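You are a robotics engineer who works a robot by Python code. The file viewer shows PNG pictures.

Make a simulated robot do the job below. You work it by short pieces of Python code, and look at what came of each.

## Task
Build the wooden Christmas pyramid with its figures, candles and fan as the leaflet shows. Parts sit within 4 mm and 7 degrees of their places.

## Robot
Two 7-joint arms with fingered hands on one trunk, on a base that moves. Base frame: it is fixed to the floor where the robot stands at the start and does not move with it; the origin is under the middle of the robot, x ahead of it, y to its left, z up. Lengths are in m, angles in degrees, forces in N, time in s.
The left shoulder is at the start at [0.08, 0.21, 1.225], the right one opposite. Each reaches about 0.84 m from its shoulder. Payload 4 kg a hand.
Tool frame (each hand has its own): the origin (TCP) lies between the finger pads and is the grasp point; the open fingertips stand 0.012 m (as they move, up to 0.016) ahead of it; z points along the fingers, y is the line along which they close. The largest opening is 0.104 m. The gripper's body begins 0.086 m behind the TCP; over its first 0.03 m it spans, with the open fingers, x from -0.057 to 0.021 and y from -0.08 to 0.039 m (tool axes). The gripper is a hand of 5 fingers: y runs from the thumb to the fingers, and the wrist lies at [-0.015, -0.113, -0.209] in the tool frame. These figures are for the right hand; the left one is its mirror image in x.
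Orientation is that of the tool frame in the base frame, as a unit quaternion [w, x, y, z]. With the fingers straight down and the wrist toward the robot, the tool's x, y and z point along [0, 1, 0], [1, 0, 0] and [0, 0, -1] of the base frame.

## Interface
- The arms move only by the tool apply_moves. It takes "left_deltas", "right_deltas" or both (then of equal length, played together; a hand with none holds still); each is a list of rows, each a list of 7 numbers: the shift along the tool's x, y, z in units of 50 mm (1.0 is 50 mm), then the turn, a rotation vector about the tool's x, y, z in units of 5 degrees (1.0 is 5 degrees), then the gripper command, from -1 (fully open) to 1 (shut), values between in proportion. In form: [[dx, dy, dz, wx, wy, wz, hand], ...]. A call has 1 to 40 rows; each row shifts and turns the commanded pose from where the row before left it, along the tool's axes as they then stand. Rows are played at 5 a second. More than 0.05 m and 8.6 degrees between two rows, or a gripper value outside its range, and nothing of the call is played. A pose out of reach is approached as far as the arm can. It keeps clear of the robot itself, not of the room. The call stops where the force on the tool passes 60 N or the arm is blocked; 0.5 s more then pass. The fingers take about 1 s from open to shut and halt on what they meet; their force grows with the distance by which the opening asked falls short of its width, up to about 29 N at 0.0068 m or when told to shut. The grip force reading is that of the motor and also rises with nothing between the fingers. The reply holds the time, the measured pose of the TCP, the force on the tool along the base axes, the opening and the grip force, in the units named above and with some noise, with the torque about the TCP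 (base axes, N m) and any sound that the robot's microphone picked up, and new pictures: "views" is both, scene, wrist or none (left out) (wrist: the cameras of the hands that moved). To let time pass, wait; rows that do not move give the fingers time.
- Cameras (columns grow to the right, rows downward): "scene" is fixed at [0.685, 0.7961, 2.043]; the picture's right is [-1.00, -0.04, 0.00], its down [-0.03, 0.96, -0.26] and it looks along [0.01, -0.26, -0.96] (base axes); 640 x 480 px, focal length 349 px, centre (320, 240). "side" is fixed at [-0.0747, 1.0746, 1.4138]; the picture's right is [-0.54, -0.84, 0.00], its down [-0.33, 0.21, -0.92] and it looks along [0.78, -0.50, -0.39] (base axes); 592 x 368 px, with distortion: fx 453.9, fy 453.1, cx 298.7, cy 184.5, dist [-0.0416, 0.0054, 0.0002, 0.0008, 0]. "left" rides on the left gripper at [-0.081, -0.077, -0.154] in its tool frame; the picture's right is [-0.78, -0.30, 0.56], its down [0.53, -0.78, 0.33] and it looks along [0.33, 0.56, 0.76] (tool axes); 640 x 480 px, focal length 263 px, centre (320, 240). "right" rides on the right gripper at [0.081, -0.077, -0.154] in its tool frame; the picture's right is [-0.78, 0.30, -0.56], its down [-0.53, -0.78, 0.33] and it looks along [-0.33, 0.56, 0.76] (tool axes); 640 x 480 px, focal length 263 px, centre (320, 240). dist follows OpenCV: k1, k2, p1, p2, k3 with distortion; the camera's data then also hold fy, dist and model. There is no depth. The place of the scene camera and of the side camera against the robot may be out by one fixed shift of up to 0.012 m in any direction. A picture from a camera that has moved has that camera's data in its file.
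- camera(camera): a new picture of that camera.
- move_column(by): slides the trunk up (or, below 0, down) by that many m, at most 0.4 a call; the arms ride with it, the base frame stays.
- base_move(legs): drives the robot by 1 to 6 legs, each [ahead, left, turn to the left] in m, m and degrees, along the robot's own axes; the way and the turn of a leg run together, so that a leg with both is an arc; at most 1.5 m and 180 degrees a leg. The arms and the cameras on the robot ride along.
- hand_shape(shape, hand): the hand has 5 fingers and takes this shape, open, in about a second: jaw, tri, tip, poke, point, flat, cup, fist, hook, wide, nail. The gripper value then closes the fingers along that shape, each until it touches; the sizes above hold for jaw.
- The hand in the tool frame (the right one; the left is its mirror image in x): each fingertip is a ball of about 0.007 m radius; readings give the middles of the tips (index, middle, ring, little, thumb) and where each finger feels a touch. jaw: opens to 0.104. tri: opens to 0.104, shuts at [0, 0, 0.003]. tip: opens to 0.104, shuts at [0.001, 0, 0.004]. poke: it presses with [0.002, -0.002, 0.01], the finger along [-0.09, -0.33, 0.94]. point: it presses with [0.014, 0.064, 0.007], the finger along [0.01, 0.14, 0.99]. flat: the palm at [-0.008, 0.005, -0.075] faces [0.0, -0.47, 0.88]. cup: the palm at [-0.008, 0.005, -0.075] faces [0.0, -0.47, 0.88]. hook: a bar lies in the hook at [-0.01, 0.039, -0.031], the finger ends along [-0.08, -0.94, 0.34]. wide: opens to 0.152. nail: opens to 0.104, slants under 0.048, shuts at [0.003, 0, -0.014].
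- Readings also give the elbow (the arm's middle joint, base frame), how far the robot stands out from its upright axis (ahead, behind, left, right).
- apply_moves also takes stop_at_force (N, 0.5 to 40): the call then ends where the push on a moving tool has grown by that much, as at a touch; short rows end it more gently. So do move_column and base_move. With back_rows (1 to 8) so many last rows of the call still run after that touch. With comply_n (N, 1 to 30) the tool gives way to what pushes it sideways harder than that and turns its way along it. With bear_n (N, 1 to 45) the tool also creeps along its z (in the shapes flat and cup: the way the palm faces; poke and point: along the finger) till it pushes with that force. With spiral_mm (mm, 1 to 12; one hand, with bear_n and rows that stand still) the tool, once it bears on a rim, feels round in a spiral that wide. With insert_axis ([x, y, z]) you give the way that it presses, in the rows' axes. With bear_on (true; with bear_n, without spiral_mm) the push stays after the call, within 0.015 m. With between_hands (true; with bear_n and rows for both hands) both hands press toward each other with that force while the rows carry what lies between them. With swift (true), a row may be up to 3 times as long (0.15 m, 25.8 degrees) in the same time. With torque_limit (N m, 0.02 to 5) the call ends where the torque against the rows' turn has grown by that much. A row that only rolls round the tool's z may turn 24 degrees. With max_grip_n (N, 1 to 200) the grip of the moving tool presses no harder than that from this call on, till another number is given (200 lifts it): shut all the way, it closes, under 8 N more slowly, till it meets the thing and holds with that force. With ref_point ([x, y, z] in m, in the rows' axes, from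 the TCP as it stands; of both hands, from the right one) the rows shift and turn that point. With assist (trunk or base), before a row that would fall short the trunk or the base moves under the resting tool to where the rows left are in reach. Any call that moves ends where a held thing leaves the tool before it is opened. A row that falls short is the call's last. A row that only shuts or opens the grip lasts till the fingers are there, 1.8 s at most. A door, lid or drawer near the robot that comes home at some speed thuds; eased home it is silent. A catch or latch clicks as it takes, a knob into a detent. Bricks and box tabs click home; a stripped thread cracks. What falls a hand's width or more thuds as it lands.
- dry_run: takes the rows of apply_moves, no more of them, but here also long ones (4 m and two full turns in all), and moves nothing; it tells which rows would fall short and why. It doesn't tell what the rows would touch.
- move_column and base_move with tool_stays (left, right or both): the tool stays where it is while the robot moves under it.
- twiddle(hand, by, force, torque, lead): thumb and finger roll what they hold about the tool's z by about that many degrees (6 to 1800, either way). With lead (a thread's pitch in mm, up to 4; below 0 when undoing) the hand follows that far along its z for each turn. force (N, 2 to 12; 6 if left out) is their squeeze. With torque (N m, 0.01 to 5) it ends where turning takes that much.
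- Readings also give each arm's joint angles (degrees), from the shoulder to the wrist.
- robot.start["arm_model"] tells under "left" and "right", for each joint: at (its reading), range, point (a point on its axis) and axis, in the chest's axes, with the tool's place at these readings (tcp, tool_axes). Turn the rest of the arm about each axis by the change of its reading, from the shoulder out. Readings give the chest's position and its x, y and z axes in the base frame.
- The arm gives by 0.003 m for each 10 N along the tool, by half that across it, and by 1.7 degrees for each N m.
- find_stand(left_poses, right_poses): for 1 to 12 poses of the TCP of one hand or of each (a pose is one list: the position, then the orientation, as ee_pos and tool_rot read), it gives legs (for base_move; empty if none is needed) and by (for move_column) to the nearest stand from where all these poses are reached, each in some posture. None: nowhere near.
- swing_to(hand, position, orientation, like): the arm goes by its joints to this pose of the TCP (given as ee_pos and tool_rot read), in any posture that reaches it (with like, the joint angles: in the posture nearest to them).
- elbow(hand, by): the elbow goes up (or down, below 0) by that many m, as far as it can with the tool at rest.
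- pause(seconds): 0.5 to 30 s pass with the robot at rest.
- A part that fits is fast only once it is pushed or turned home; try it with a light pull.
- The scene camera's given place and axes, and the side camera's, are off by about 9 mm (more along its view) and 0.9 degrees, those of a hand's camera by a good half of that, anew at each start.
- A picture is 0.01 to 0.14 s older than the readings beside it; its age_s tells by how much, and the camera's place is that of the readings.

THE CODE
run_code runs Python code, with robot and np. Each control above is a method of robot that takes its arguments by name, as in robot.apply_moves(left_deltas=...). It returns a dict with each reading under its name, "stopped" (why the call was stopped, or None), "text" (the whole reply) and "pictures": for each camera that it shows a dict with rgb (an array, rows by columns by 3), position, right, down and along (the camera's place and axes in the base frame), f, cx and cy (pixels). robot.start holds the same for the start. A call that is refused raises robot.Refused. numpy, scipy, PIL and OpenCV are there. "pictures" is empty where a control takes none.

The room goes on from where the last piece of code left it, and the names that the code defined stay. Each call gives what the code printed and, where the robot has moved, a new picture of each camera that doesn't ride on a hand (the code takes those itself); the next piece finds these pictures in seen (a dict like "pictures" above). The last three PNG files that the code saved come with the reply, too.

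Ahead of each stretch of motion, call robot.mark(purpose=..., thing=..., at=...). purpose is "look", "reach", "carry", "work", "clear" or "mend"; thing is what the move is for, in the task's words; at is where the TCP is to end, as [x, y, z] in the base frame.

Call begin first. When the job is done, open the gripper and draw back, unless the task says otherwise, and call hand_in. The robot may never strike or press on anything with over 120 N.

Request:
begin()

```text
The code runs in /workdir/runs/start0.
t: 0.0
left_ee_pos: [0.4386, 0.3821, 1.1682]
left_tool_rot: [0.0, 0.707, 0.707, -0.001]
left_force: [0.6, -0.4, -0.2]
left_ft_torque: [-0.02, 0.01, 0.05]
left_gripper_width: 0.1035
left_gripper_force: 0.0
left_shape: jaw
left_fingertips: [[-0.0054, 0.0573, 0.0029], [0.0109, 0.0585, 0.0039], [0.0283, 0.0601, -0.0006], [0.0441, 0.0568, -0.0186], [0.0004, -0.0585, 0.002]]
left_joint angles: [62.9, 71.5, -29.3, 103.0, 61.7, -115.4, 10.7]
left_elbow: [0.1994, 0.4619, 1.1101]
right_ee_pos: [0.4895, -0.0579, 1.1446]
right_tool_rot: [0.001, 0.707, 0.707, -0.001]
right_force: [-0.3, 0.6, -0.1]
right_ft_torque: [0.01, -0.02, 0.0]
right_gripper_width: 0.1037
right_gripper_force: 0.1
right_shape: jaw
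right_fingertips: [[0.0068, 0.058, 0.0029], [-0.0112, 0.0589, 0.0041], [-0.0281, 0.0588, -0.0001], [-0.043, 0.0567, -0.0193], [0.0, -0.059, 0.0018]]
right_joint angles: [-47.3, 65.9, 27.4, 101.6, -46.2, -115.4, -11.4]
right_elbow: [0.2531, -0.0081, 1.085]
trunk travel left (down, up): [-0.6, 0.24]
robot x, y, heading: [0.0045, -0.0007, -0.2]
stands out: [0.566, 0.27, 0.533, 0.299]
chest position: [0.0028, 0.002, 1.2243]
chest axes: [[1.0, 0.0, -0.0024], [0.0, 1.0, -0.0016], [0.0024, 0.0016, 1.0]]
at 0 s; pictures: scene, side
```

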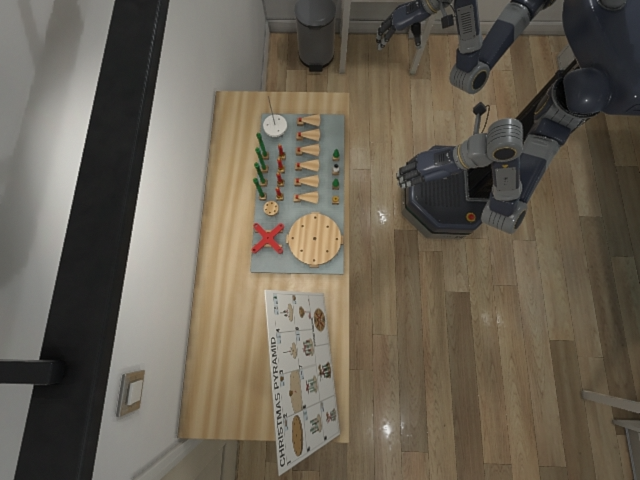

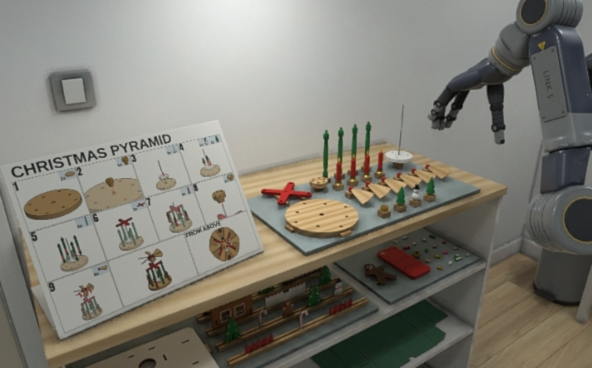

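```python
from PIL import Image
import cv2, os
print(os.getcwd())
print(robot.start.keys())
for k,v in robot.start['pictures'].items():
    print(k, {a:(b if a!='rgb' else b.shape) for a,b in v.items()})
def save(img,name,box=None,s=1):
    im=Image.fromarray(img)
    if box: im=im.crop(box)
    im=im.resize((int(im.width*s),int(im.height*s)),Image.LANCZOS)
    im.save(name)
P=robot.start['pictures']
save(P['side']['rgb'],'a.png',(0,110,280,345),5)
save(P['scene']['rgb'],'b.png',(230,80,370,290),6)
save(P['side']['rgb'],'c.png',(240,90,500,270),5)
print(robot.start['arm_model'])
```

```text
/workdir/runs/start0
dict_keys(['stopped', 'text', 't', 'left_ee_pos', 'left_tool_rot', 'left_force', 'left_ft_torque', 'left_gripper_width', 'left_gripper_force', 'left_shape', 'left_fingertips', 'left_joint angles', 'left_elbow', 'right_ee_pos', 'right_tool_rot', 'right_force', 'right_ft_torque', 'right_gripper_width', 'right_gripper_force', 'right_shape', 'right_fingertips', 'right_joint angles', 'right_elbow', 'trunk travel left (down, up)', 'robot x, y, heading', 'stands out', 'chest position', 'chest axes', 'pictures', 'arm_model'])
scene {'position': array([0.685 , 0.7961, 2.043 ]), 'right': array([-0.9994, -0.0358,  0.    ]), 'down': array([-0.0346,  0.9643, -0.2624]), 'along': array([ 0.0094, -0.2622, -0.965 ]), 'f': 349.2, 'cx': 320.0, 'cy': 240.0, 'age_s': 0.038, 'rgb': (480, 640, 3)}
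right {'position': array([0.4127, 0.0234, 1.2993]), 'right': array([ 0.2961, -0.7746,  0.5588]), 'down': array([-0.7768, -0.5357, -0.331 ]), 'along': array([ 0.5557, -0.3362, -0.7604]), 'f': 263.2, 'cx': 320.0, 'cy': 240.0, 'age_s': 0.045, 'rgb': (480, 640, 3)}
left {'position': array([0.3617, 0.3008, 1.3231]), 'right': array([-0.298 , -0.7776, -0.5536]), 'down': array([-0.7778,  0.534 , -0.3315]), 'along': array([ 0.5534,  0.3319, -0.7639]), 'f': 263.2, 'cx': 320.0, 'cy': 240.0, 'age_s': 0.033, 'rgb': (480, 640, 3)}
side {'position': array([-0.0747,  1.0746,  1.4138]), 'right': array([-0.5387, -0.8425,  0.    ]), 'down': array([-0.3271,  0.2091, -0.9216]), 'along': array([ 0.7764, -0.4964, -0.3882]), 'f': 453.9, 'cx': 298.7, 'cy': 184.5, 'fy': 453.1, 'dist': array([-0.0416,  0.0054,  0.0002,  0.0008,  0.    ]), 'model': 'radial', 'age_s': 0.043, 'rgb': (368, 592, 3)}
{'left': {'at': [62.86, 71.55, -29.34, 102.97, 61.72, -115.39, 10.72], 'range': [[-107.0, 107.0], [-66.0, 124.0], [-147.0, 147.0], [2.0, 147.0], [-164.0, 164.0], [-115.0, 115.0], [-172.0, 172.0]], 'point': [[0.0769, 0.2079, 0.0706], [0.0771, 0.208, 0.0006], [0.1161, 0.2841, -0.0277], [0.1959, 0.461, -0.1102], [0.228, 0.4282, -0.0235], [0.3195, 0.3937, 0.1555], [0.3617, 0.3938, 0.0997]], 'axis': [[-0.0024, -0.0016, 1.0], [0.8899, -0.4561, 0.0014], [-0.4334, -0.8447, 0.3142], [0.7061, -0.5349, -0.464], [-0.4484, 0.1693, -0.8776], [-0.1481, -0.9824, -0.1139], [-0.604, -0.0014, 0.797]], 'slides': [False, False, False, False, False, False, False], 'tcp': [0.4335, 0.379, -0.0534], 'tool_axes': [[-0.0001, 1.0, 0.0016], [1.0, 0.0001, 0.0027], [0.0027, 0.0016, -1.0]]}, 'right': {'at': [-47.33, 65.92, 27.38, 101.56, -46.16, -115.41, -11.39], 'range': [[-107.0, 107.0], [-66.0, 124.0], [-147.0, 147.0], [2.0, 147.0], [-164.0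, 164.0], [-115.0, 115.0], [-172.0, 172.0]], 'point': [[0.0769, -0.2121, 0.0699], [0.0771, -0.212, -0.0001], [0.1328, -0.1515, -0.0365], [0.2513, -0.0094, -0.1379], [0.2797, -0.0397, -0.0491], [0.3706, -0.0765, 0.1298], [0.4129, -0.0764, 0.074]], 'axis': [[0.0024, 0.0016, -1.0], [0.7353, -0.6777, 0.0007], [0.6197, 0.672, -0.4055], [0.5268, -0.7391, -0.4198], [0.4458, -0.1803, 0.8768], [-0.1571, -0.9801, -0.1216], [0.6048, 0.0019, -0.7964]], 'slides': [False, False, False, False, False, False, False], 'tcp': [0.4848, -0.061, -0.079], 'tool_axes': [[-0.0002, 1.0, 0.0022], [1.0, 0.0002, 0.0037], [0.0037, 0.0022, -1.0]]}}
at 0 s; pictures: a.png, b.png, c.png
```

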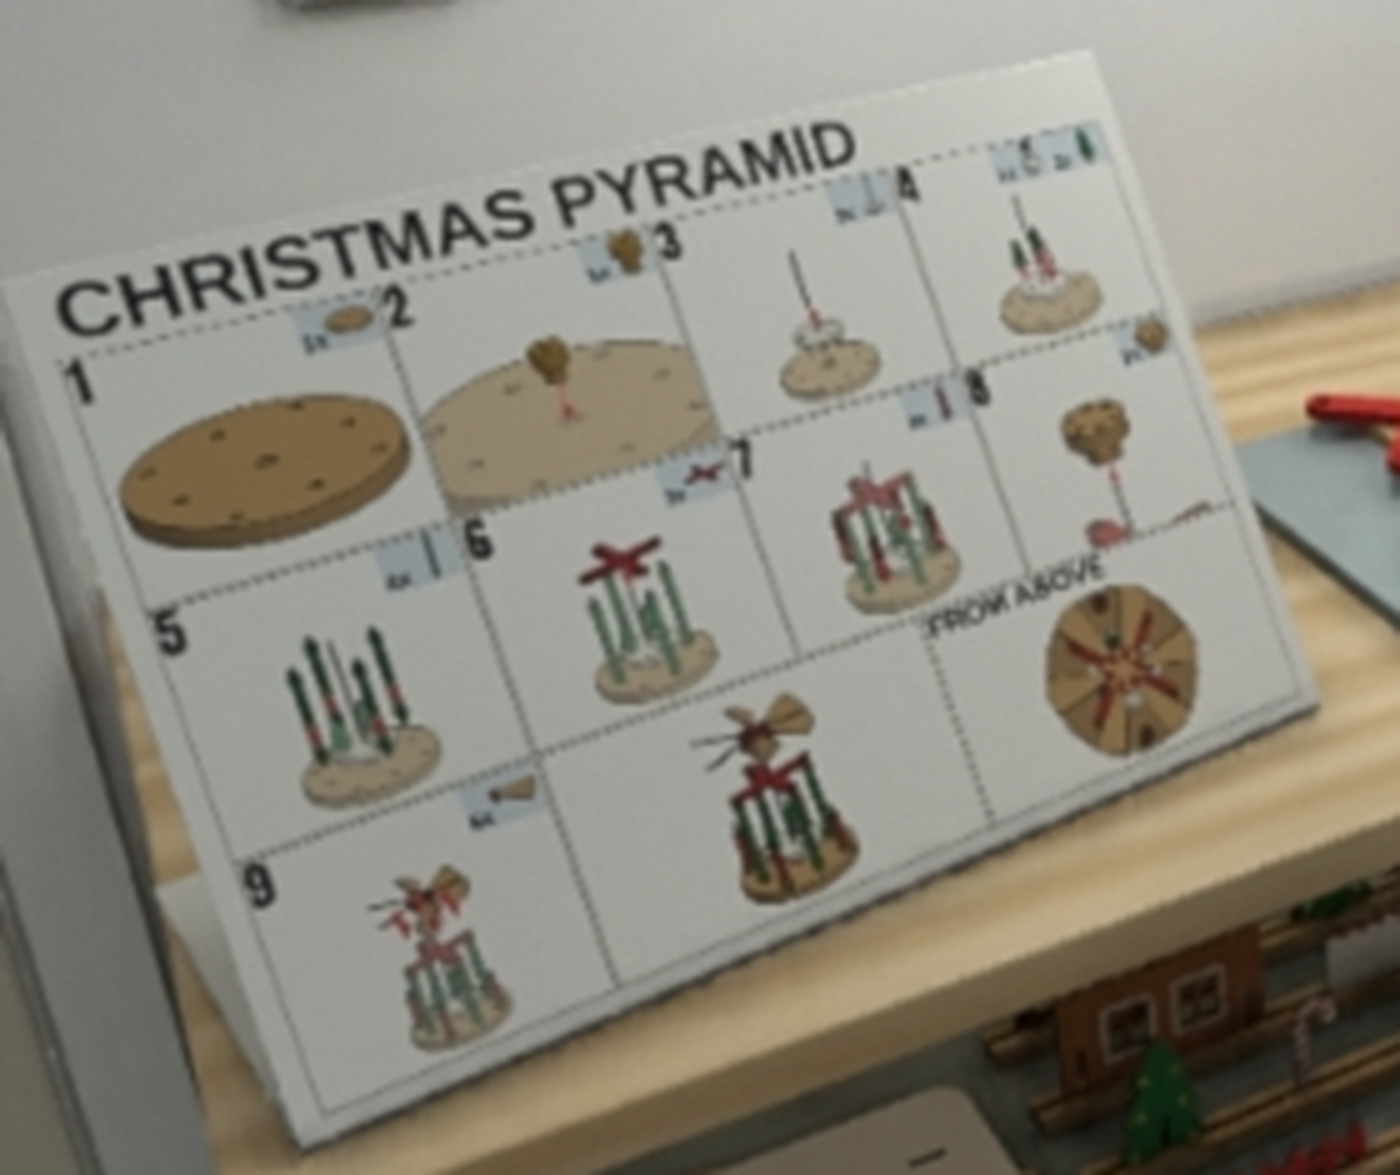

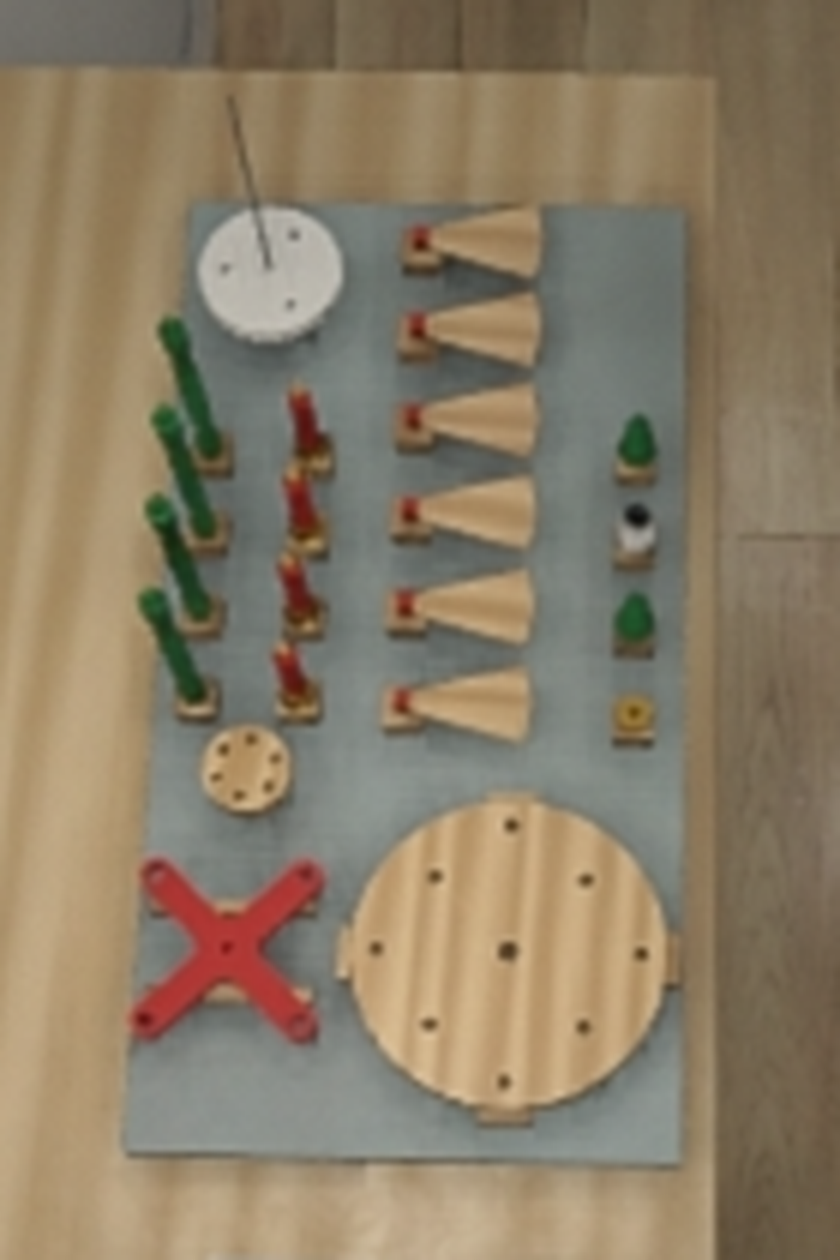

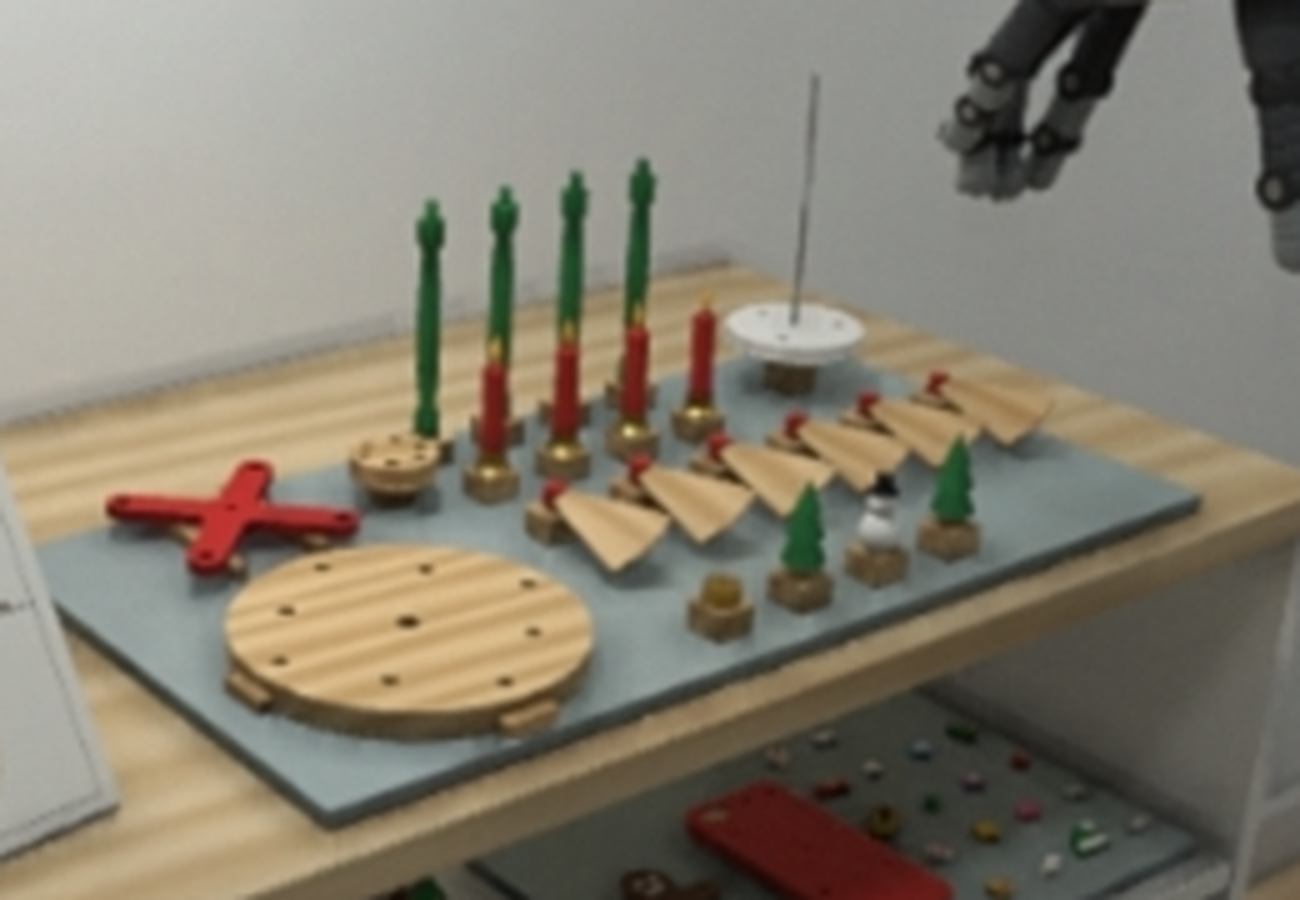

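```python
def avg(cam,n=8):
    acc=None
    for i in range(n):
        r=robot.camera(camera=cam)
        p=r['pictures'][cam]
        acc=p['rgb'].astype(float) if acc is None else acc+p['rgb']
    p=dict(p); p['rgb']=np.clip(acc/n+0.5,0,255).astype(np.uint8)
    return p,r
S0,r=avg('scene',12); D0,r=avg('side',12); L0,r=avg('left',6); R0,r=avg('right',6)
print(r['text'])
save(L0['rgb'],'a.png',None,2)
save(R0['rgb'],'b.png',None,2)
im=Image.fromarray(S0['rgb']).crop((255,280,350,480)).rotate(-90,expand=True)
im.resize((im.width*8,im.height*8),Image.LANCZOS).save('c.png')
```

```text
taken
at 0 s; pictures: a.png, b.png, c.png
```

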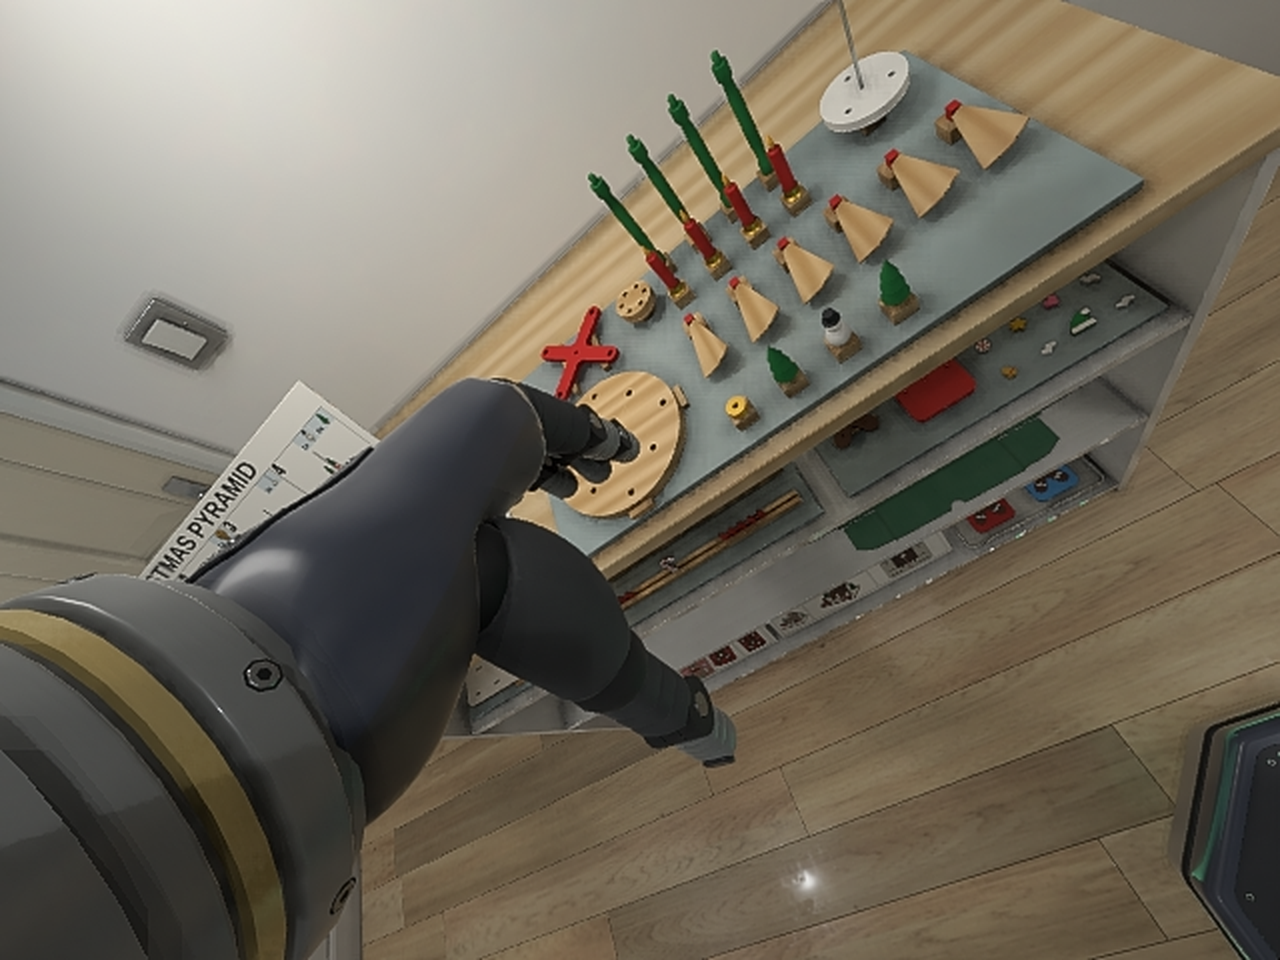

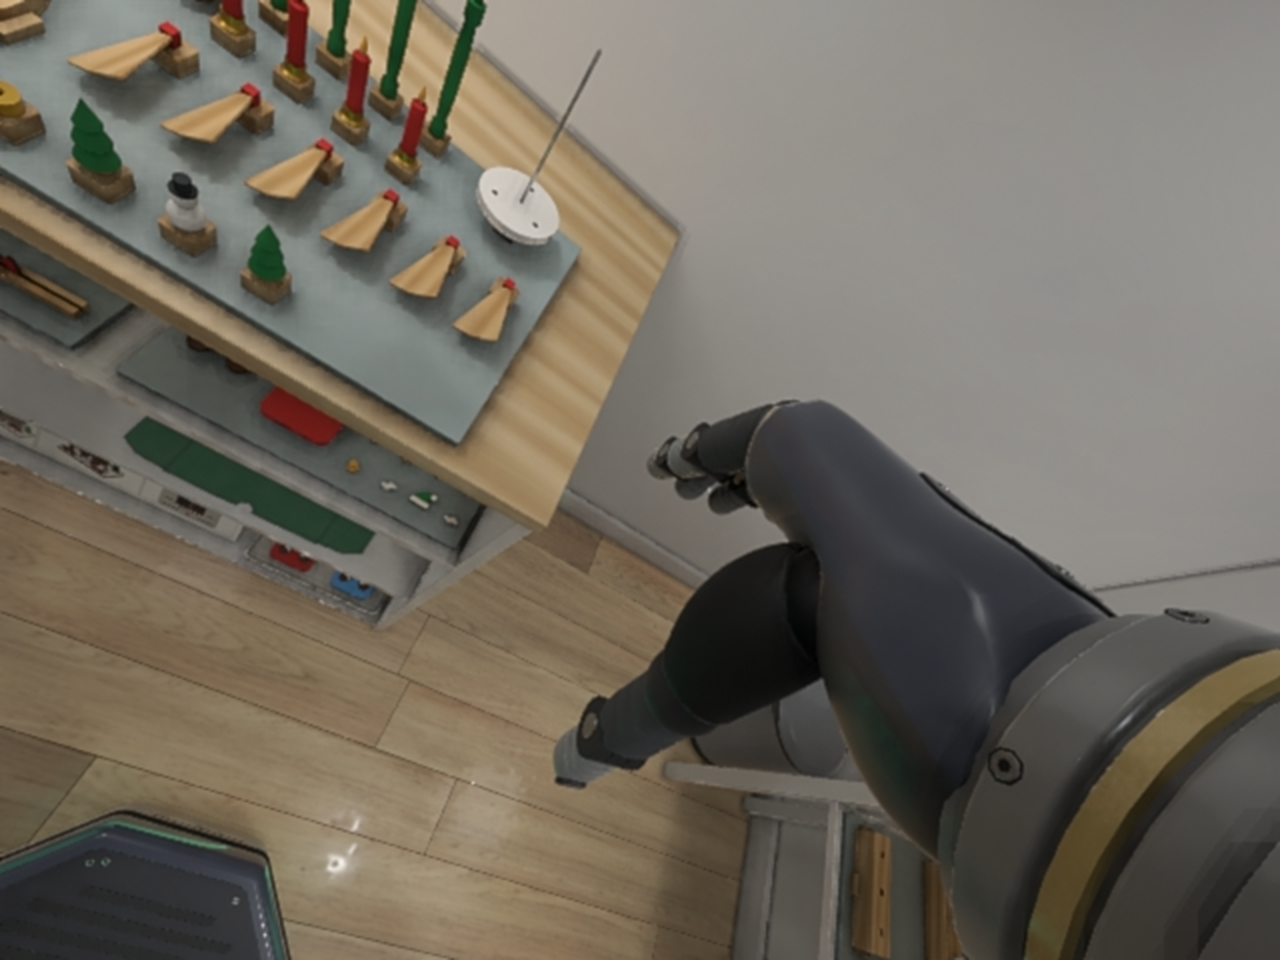

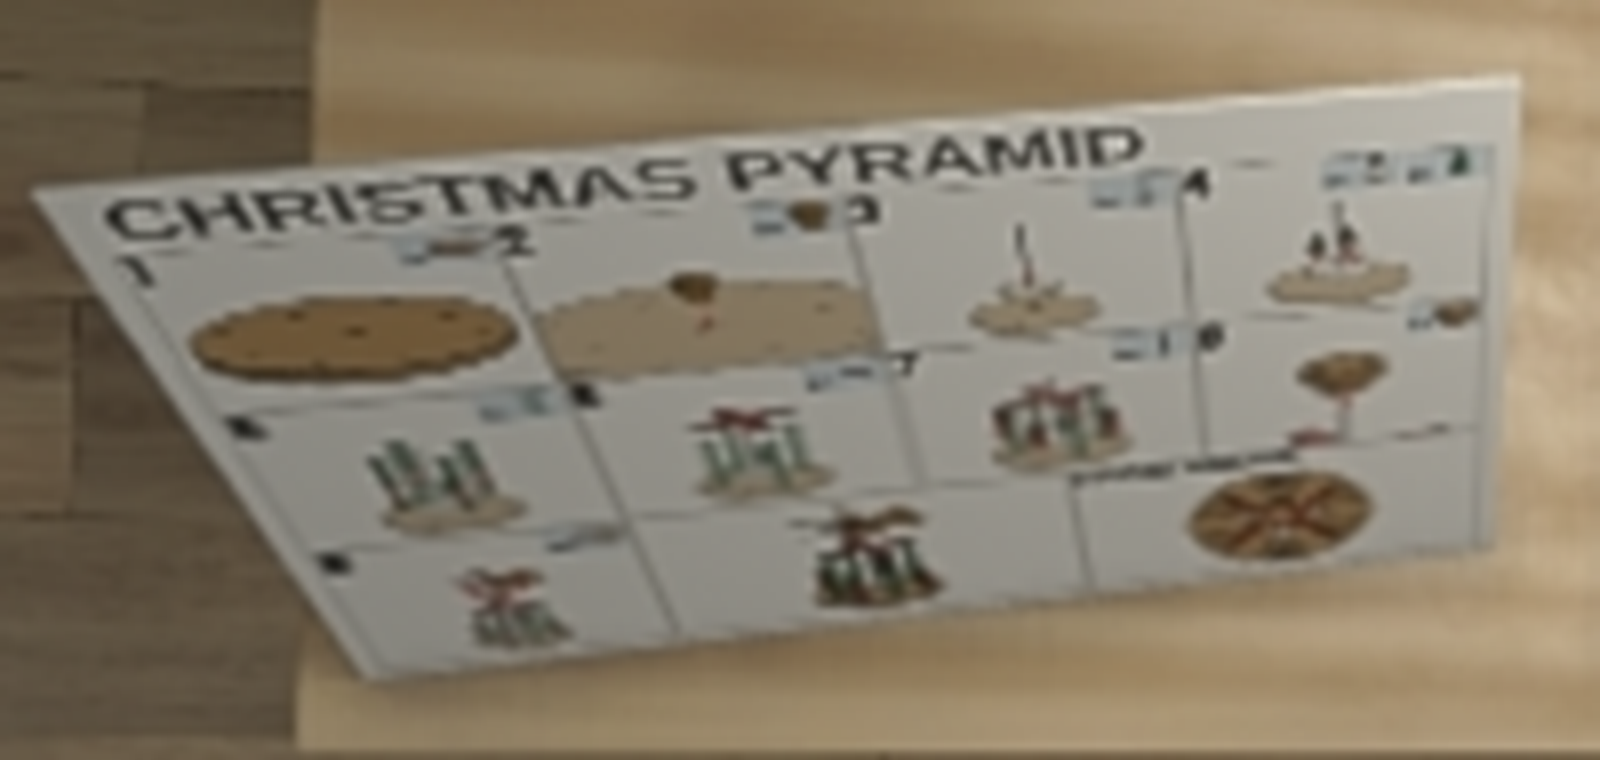

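```python
src=np.float32([[0/5+0,277/5+110],[1088/5,50/5+110],[1318/5,705/5+110],[300/5,1145/5+110]])-0.5
src[0]=[-1.5,165]
W,H=1800,1250
M=cv2.getPerspectiveTransform(src,np.float32([[0,0],[W,0],[W,H],[0,H]]))
rect=cv2.warpPerspective(D0['rgb'],M,(W,H),flags=cv2.INTER_LANCZOS4)
Image.fromarray(rect).save('a.png')
save(L0['rgb'],'b.png',(250,0,540,240),5)
save(R0['rgb'],'c.png',(0,0,320,200),5)
```

```text
at 0 s; pictures: a.png, b.png, c.png
```

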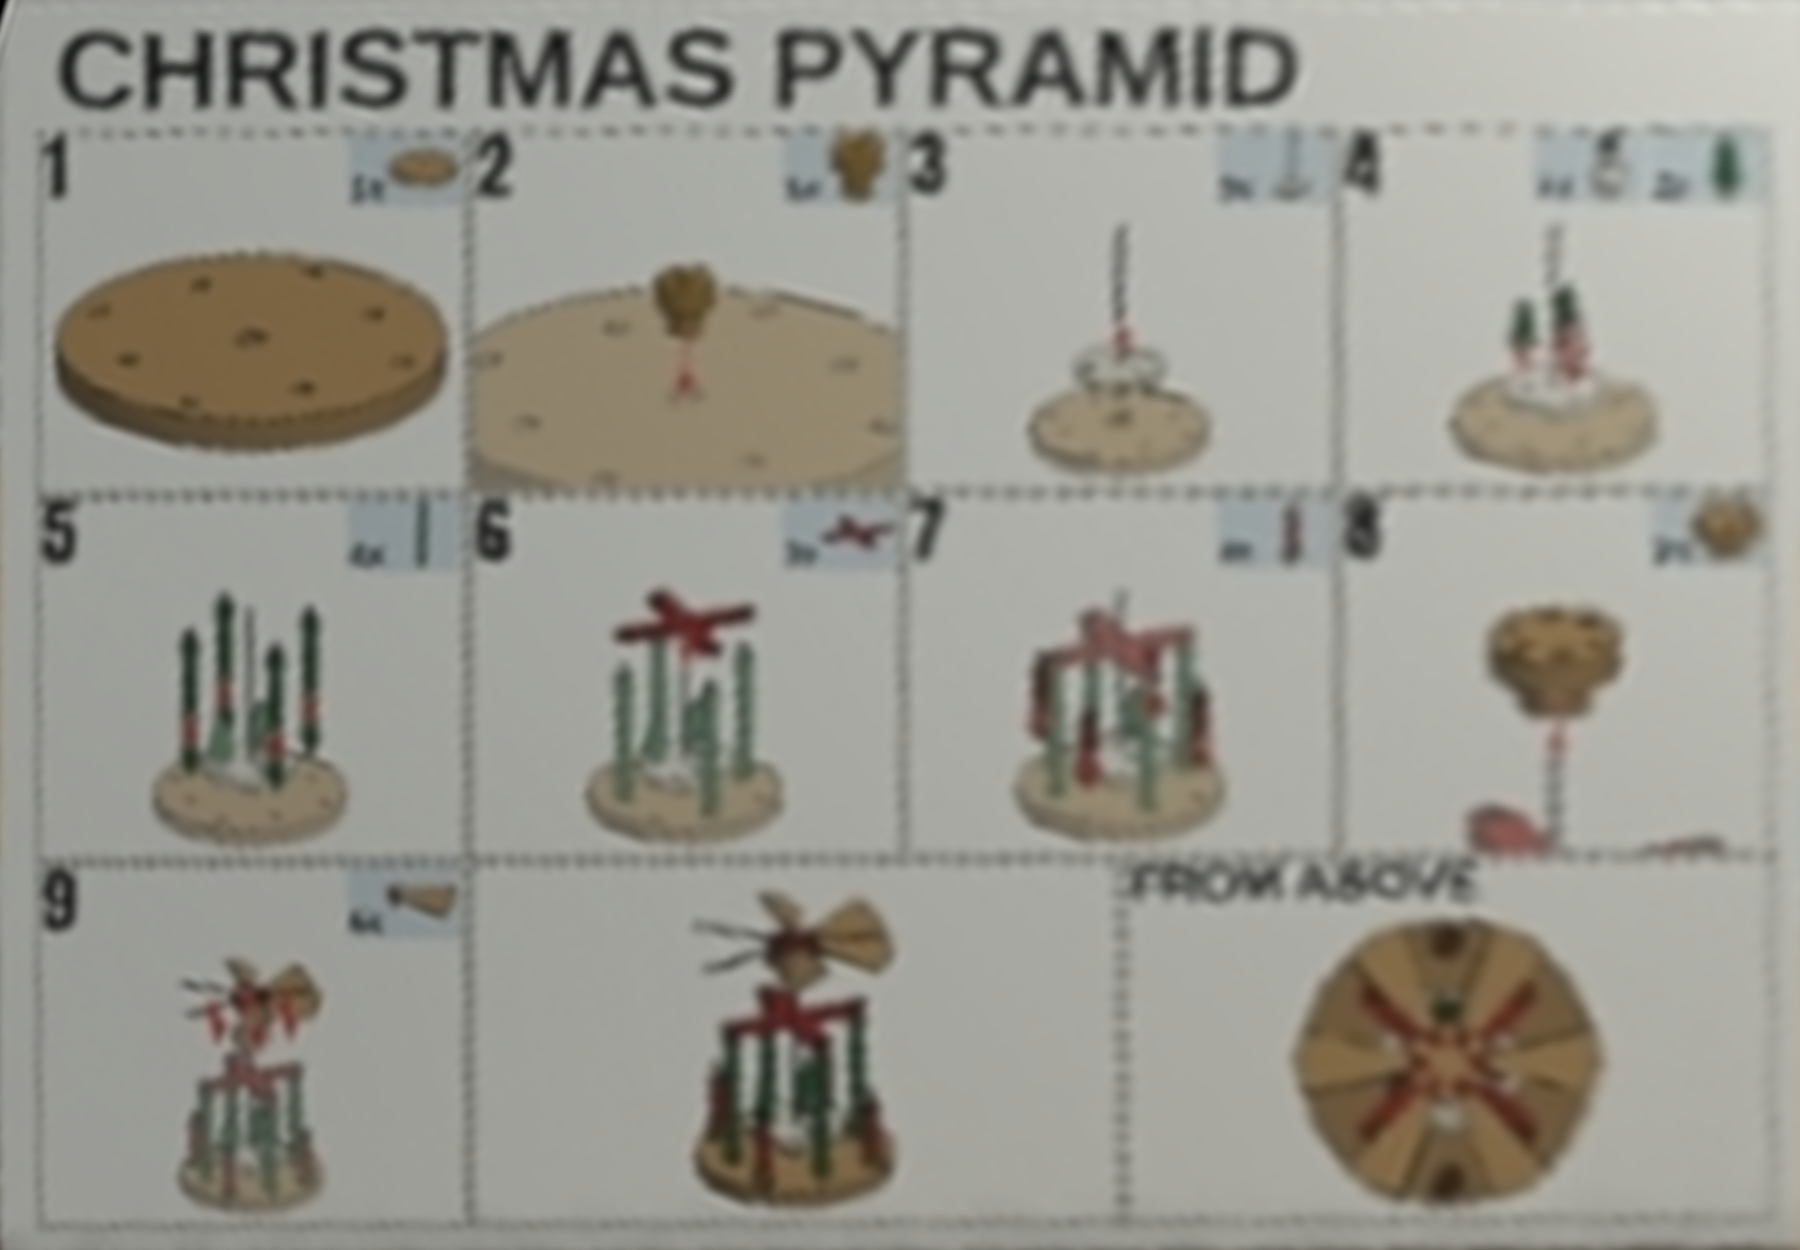

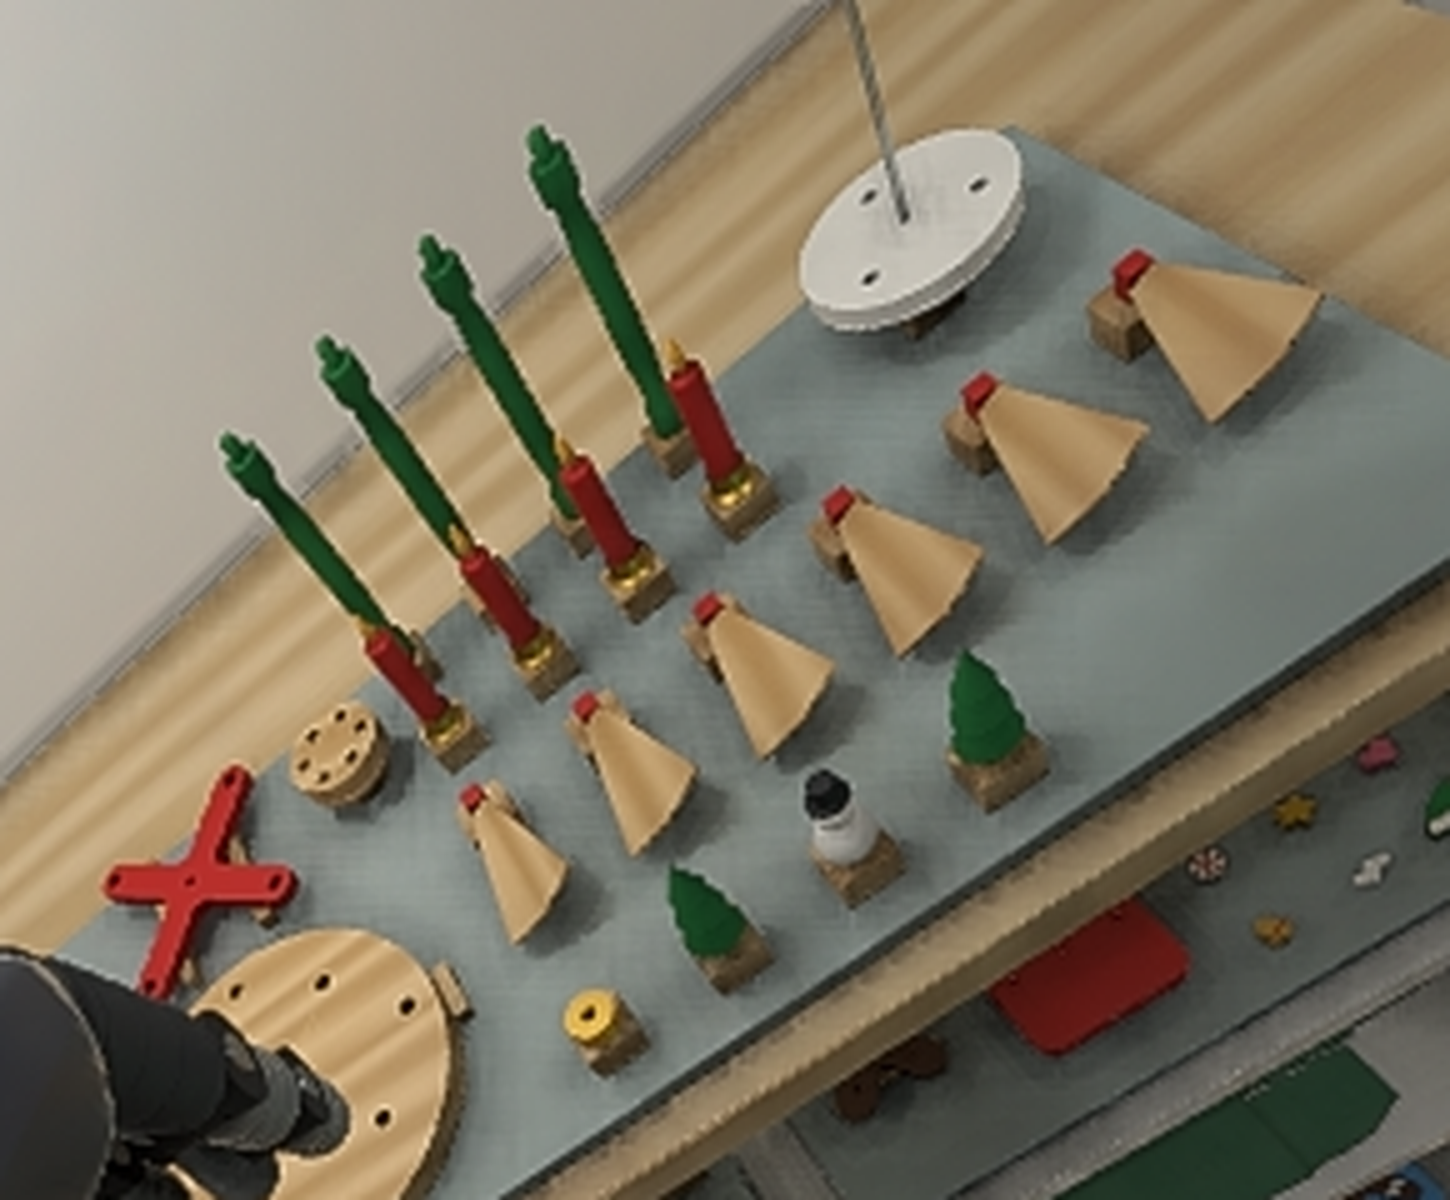

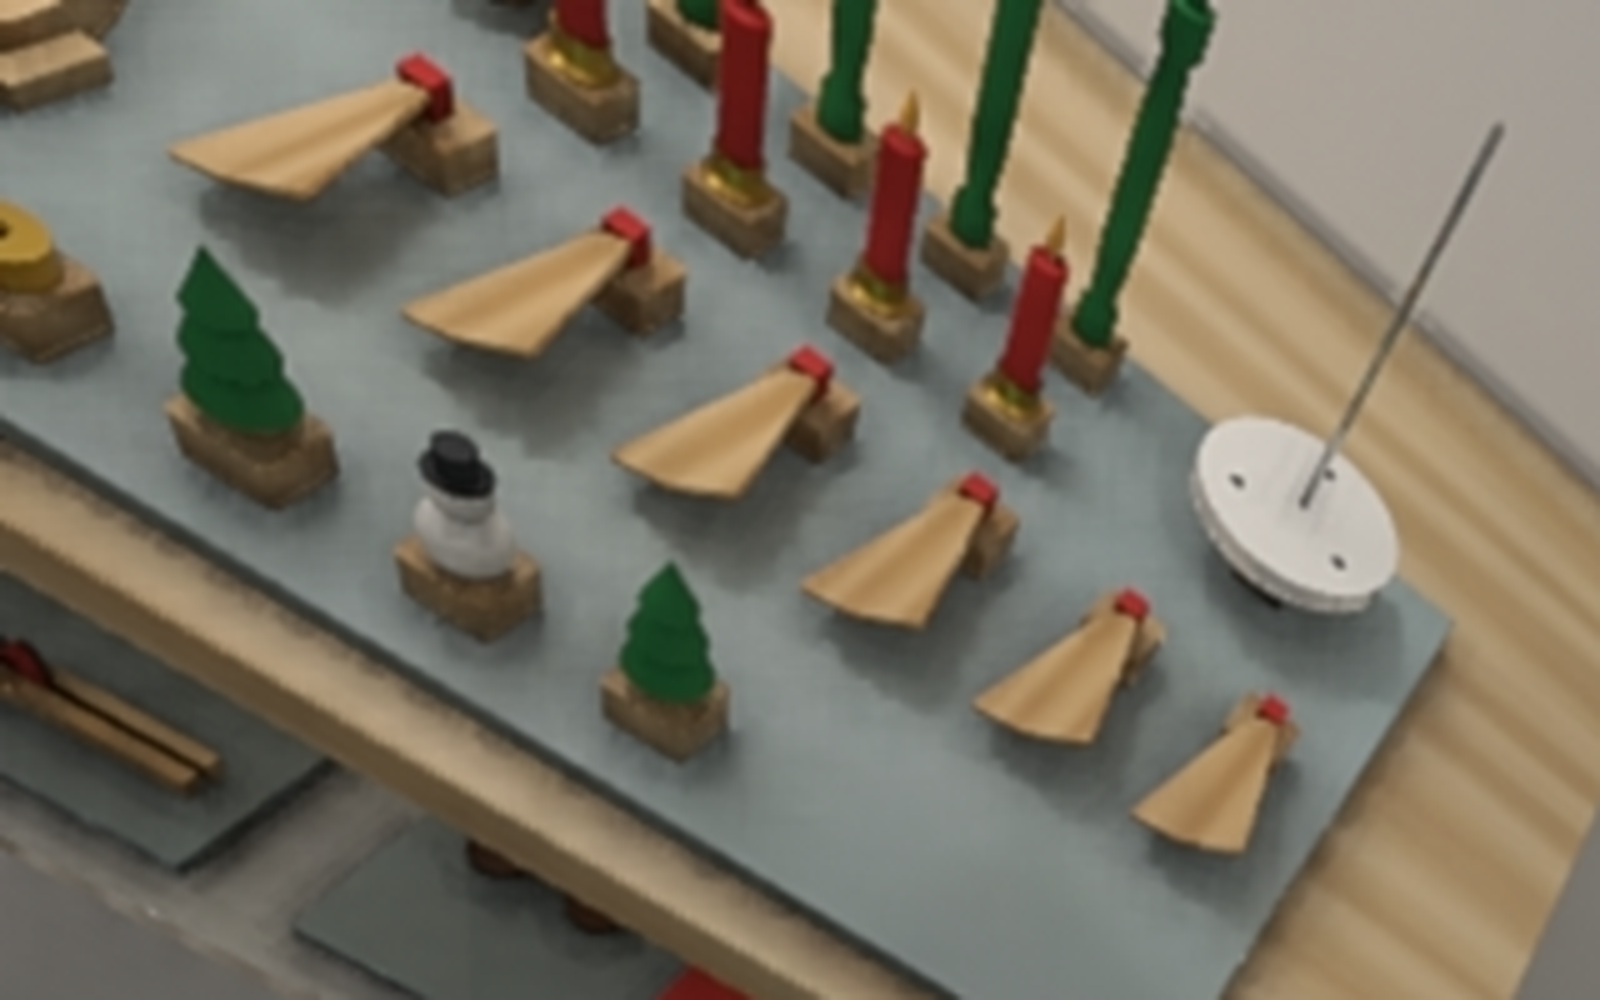

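```python
from PIL import ImageDraw
def zoom(p,box,s,name,pts=None,grid=10,gam=1.0,lines=None):
    img=p['rgb'] if isinstance(p,dict) else p
    if gam!=1.0: img=(255*(img/255.)**gam).astype(np.uint8)
    im=Image.fromarray(img).crop(box)
    im=im.resize((int(im.width*s),int(im.height*s)),Image.BICUBIC)
    d=ImageDraw.Draw(im)
    if grid:
        for x in range((box[0]//grid+1)*grid,box[2],grid):
            X=(x-box[0])*s; d.line([(X,0),(X,8)],fill=(255,255,0)); d.text((X+2,8),str(x),fill=(255,255,0))
        for y in range((box[1]//grid+1)*grid,box[3],grid):
            Y=(y-box[1])*s; d.line([(0,Y),(8,Y)],fill=(255,255,0)); d.text((10,Y-5),str(y),fill=(255,255,0))
    if pts:
        for k,(u,v) in pts.items():
            X=(u-box[0])*s;Y=(v-box[1])*s
            d.line([(X-4,Y),(X+4,Y)],fill=(0,255,255)); d.line([(X,Y-4),(X,Y+4)],fill=(0,255,255)); d.text((X+5,Y+3),str(k),fill=(0,255,255))
    if lines:
        for L in lines:
            d.line([((u-box[0])*s,(v-box[1])*s) for u,v in L],fill=(0,255,255))
    if name: im.save(name)
    return im
zoom(S0,(240,85,360,185),12,'a.png')
zoom(S0,(240,180,360,280),12,'b.png')
zoom(D0,(240,95,490,265),6,'c.png')
```

```text
at 0 s; pictures: a.png, b.png, c.png
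```

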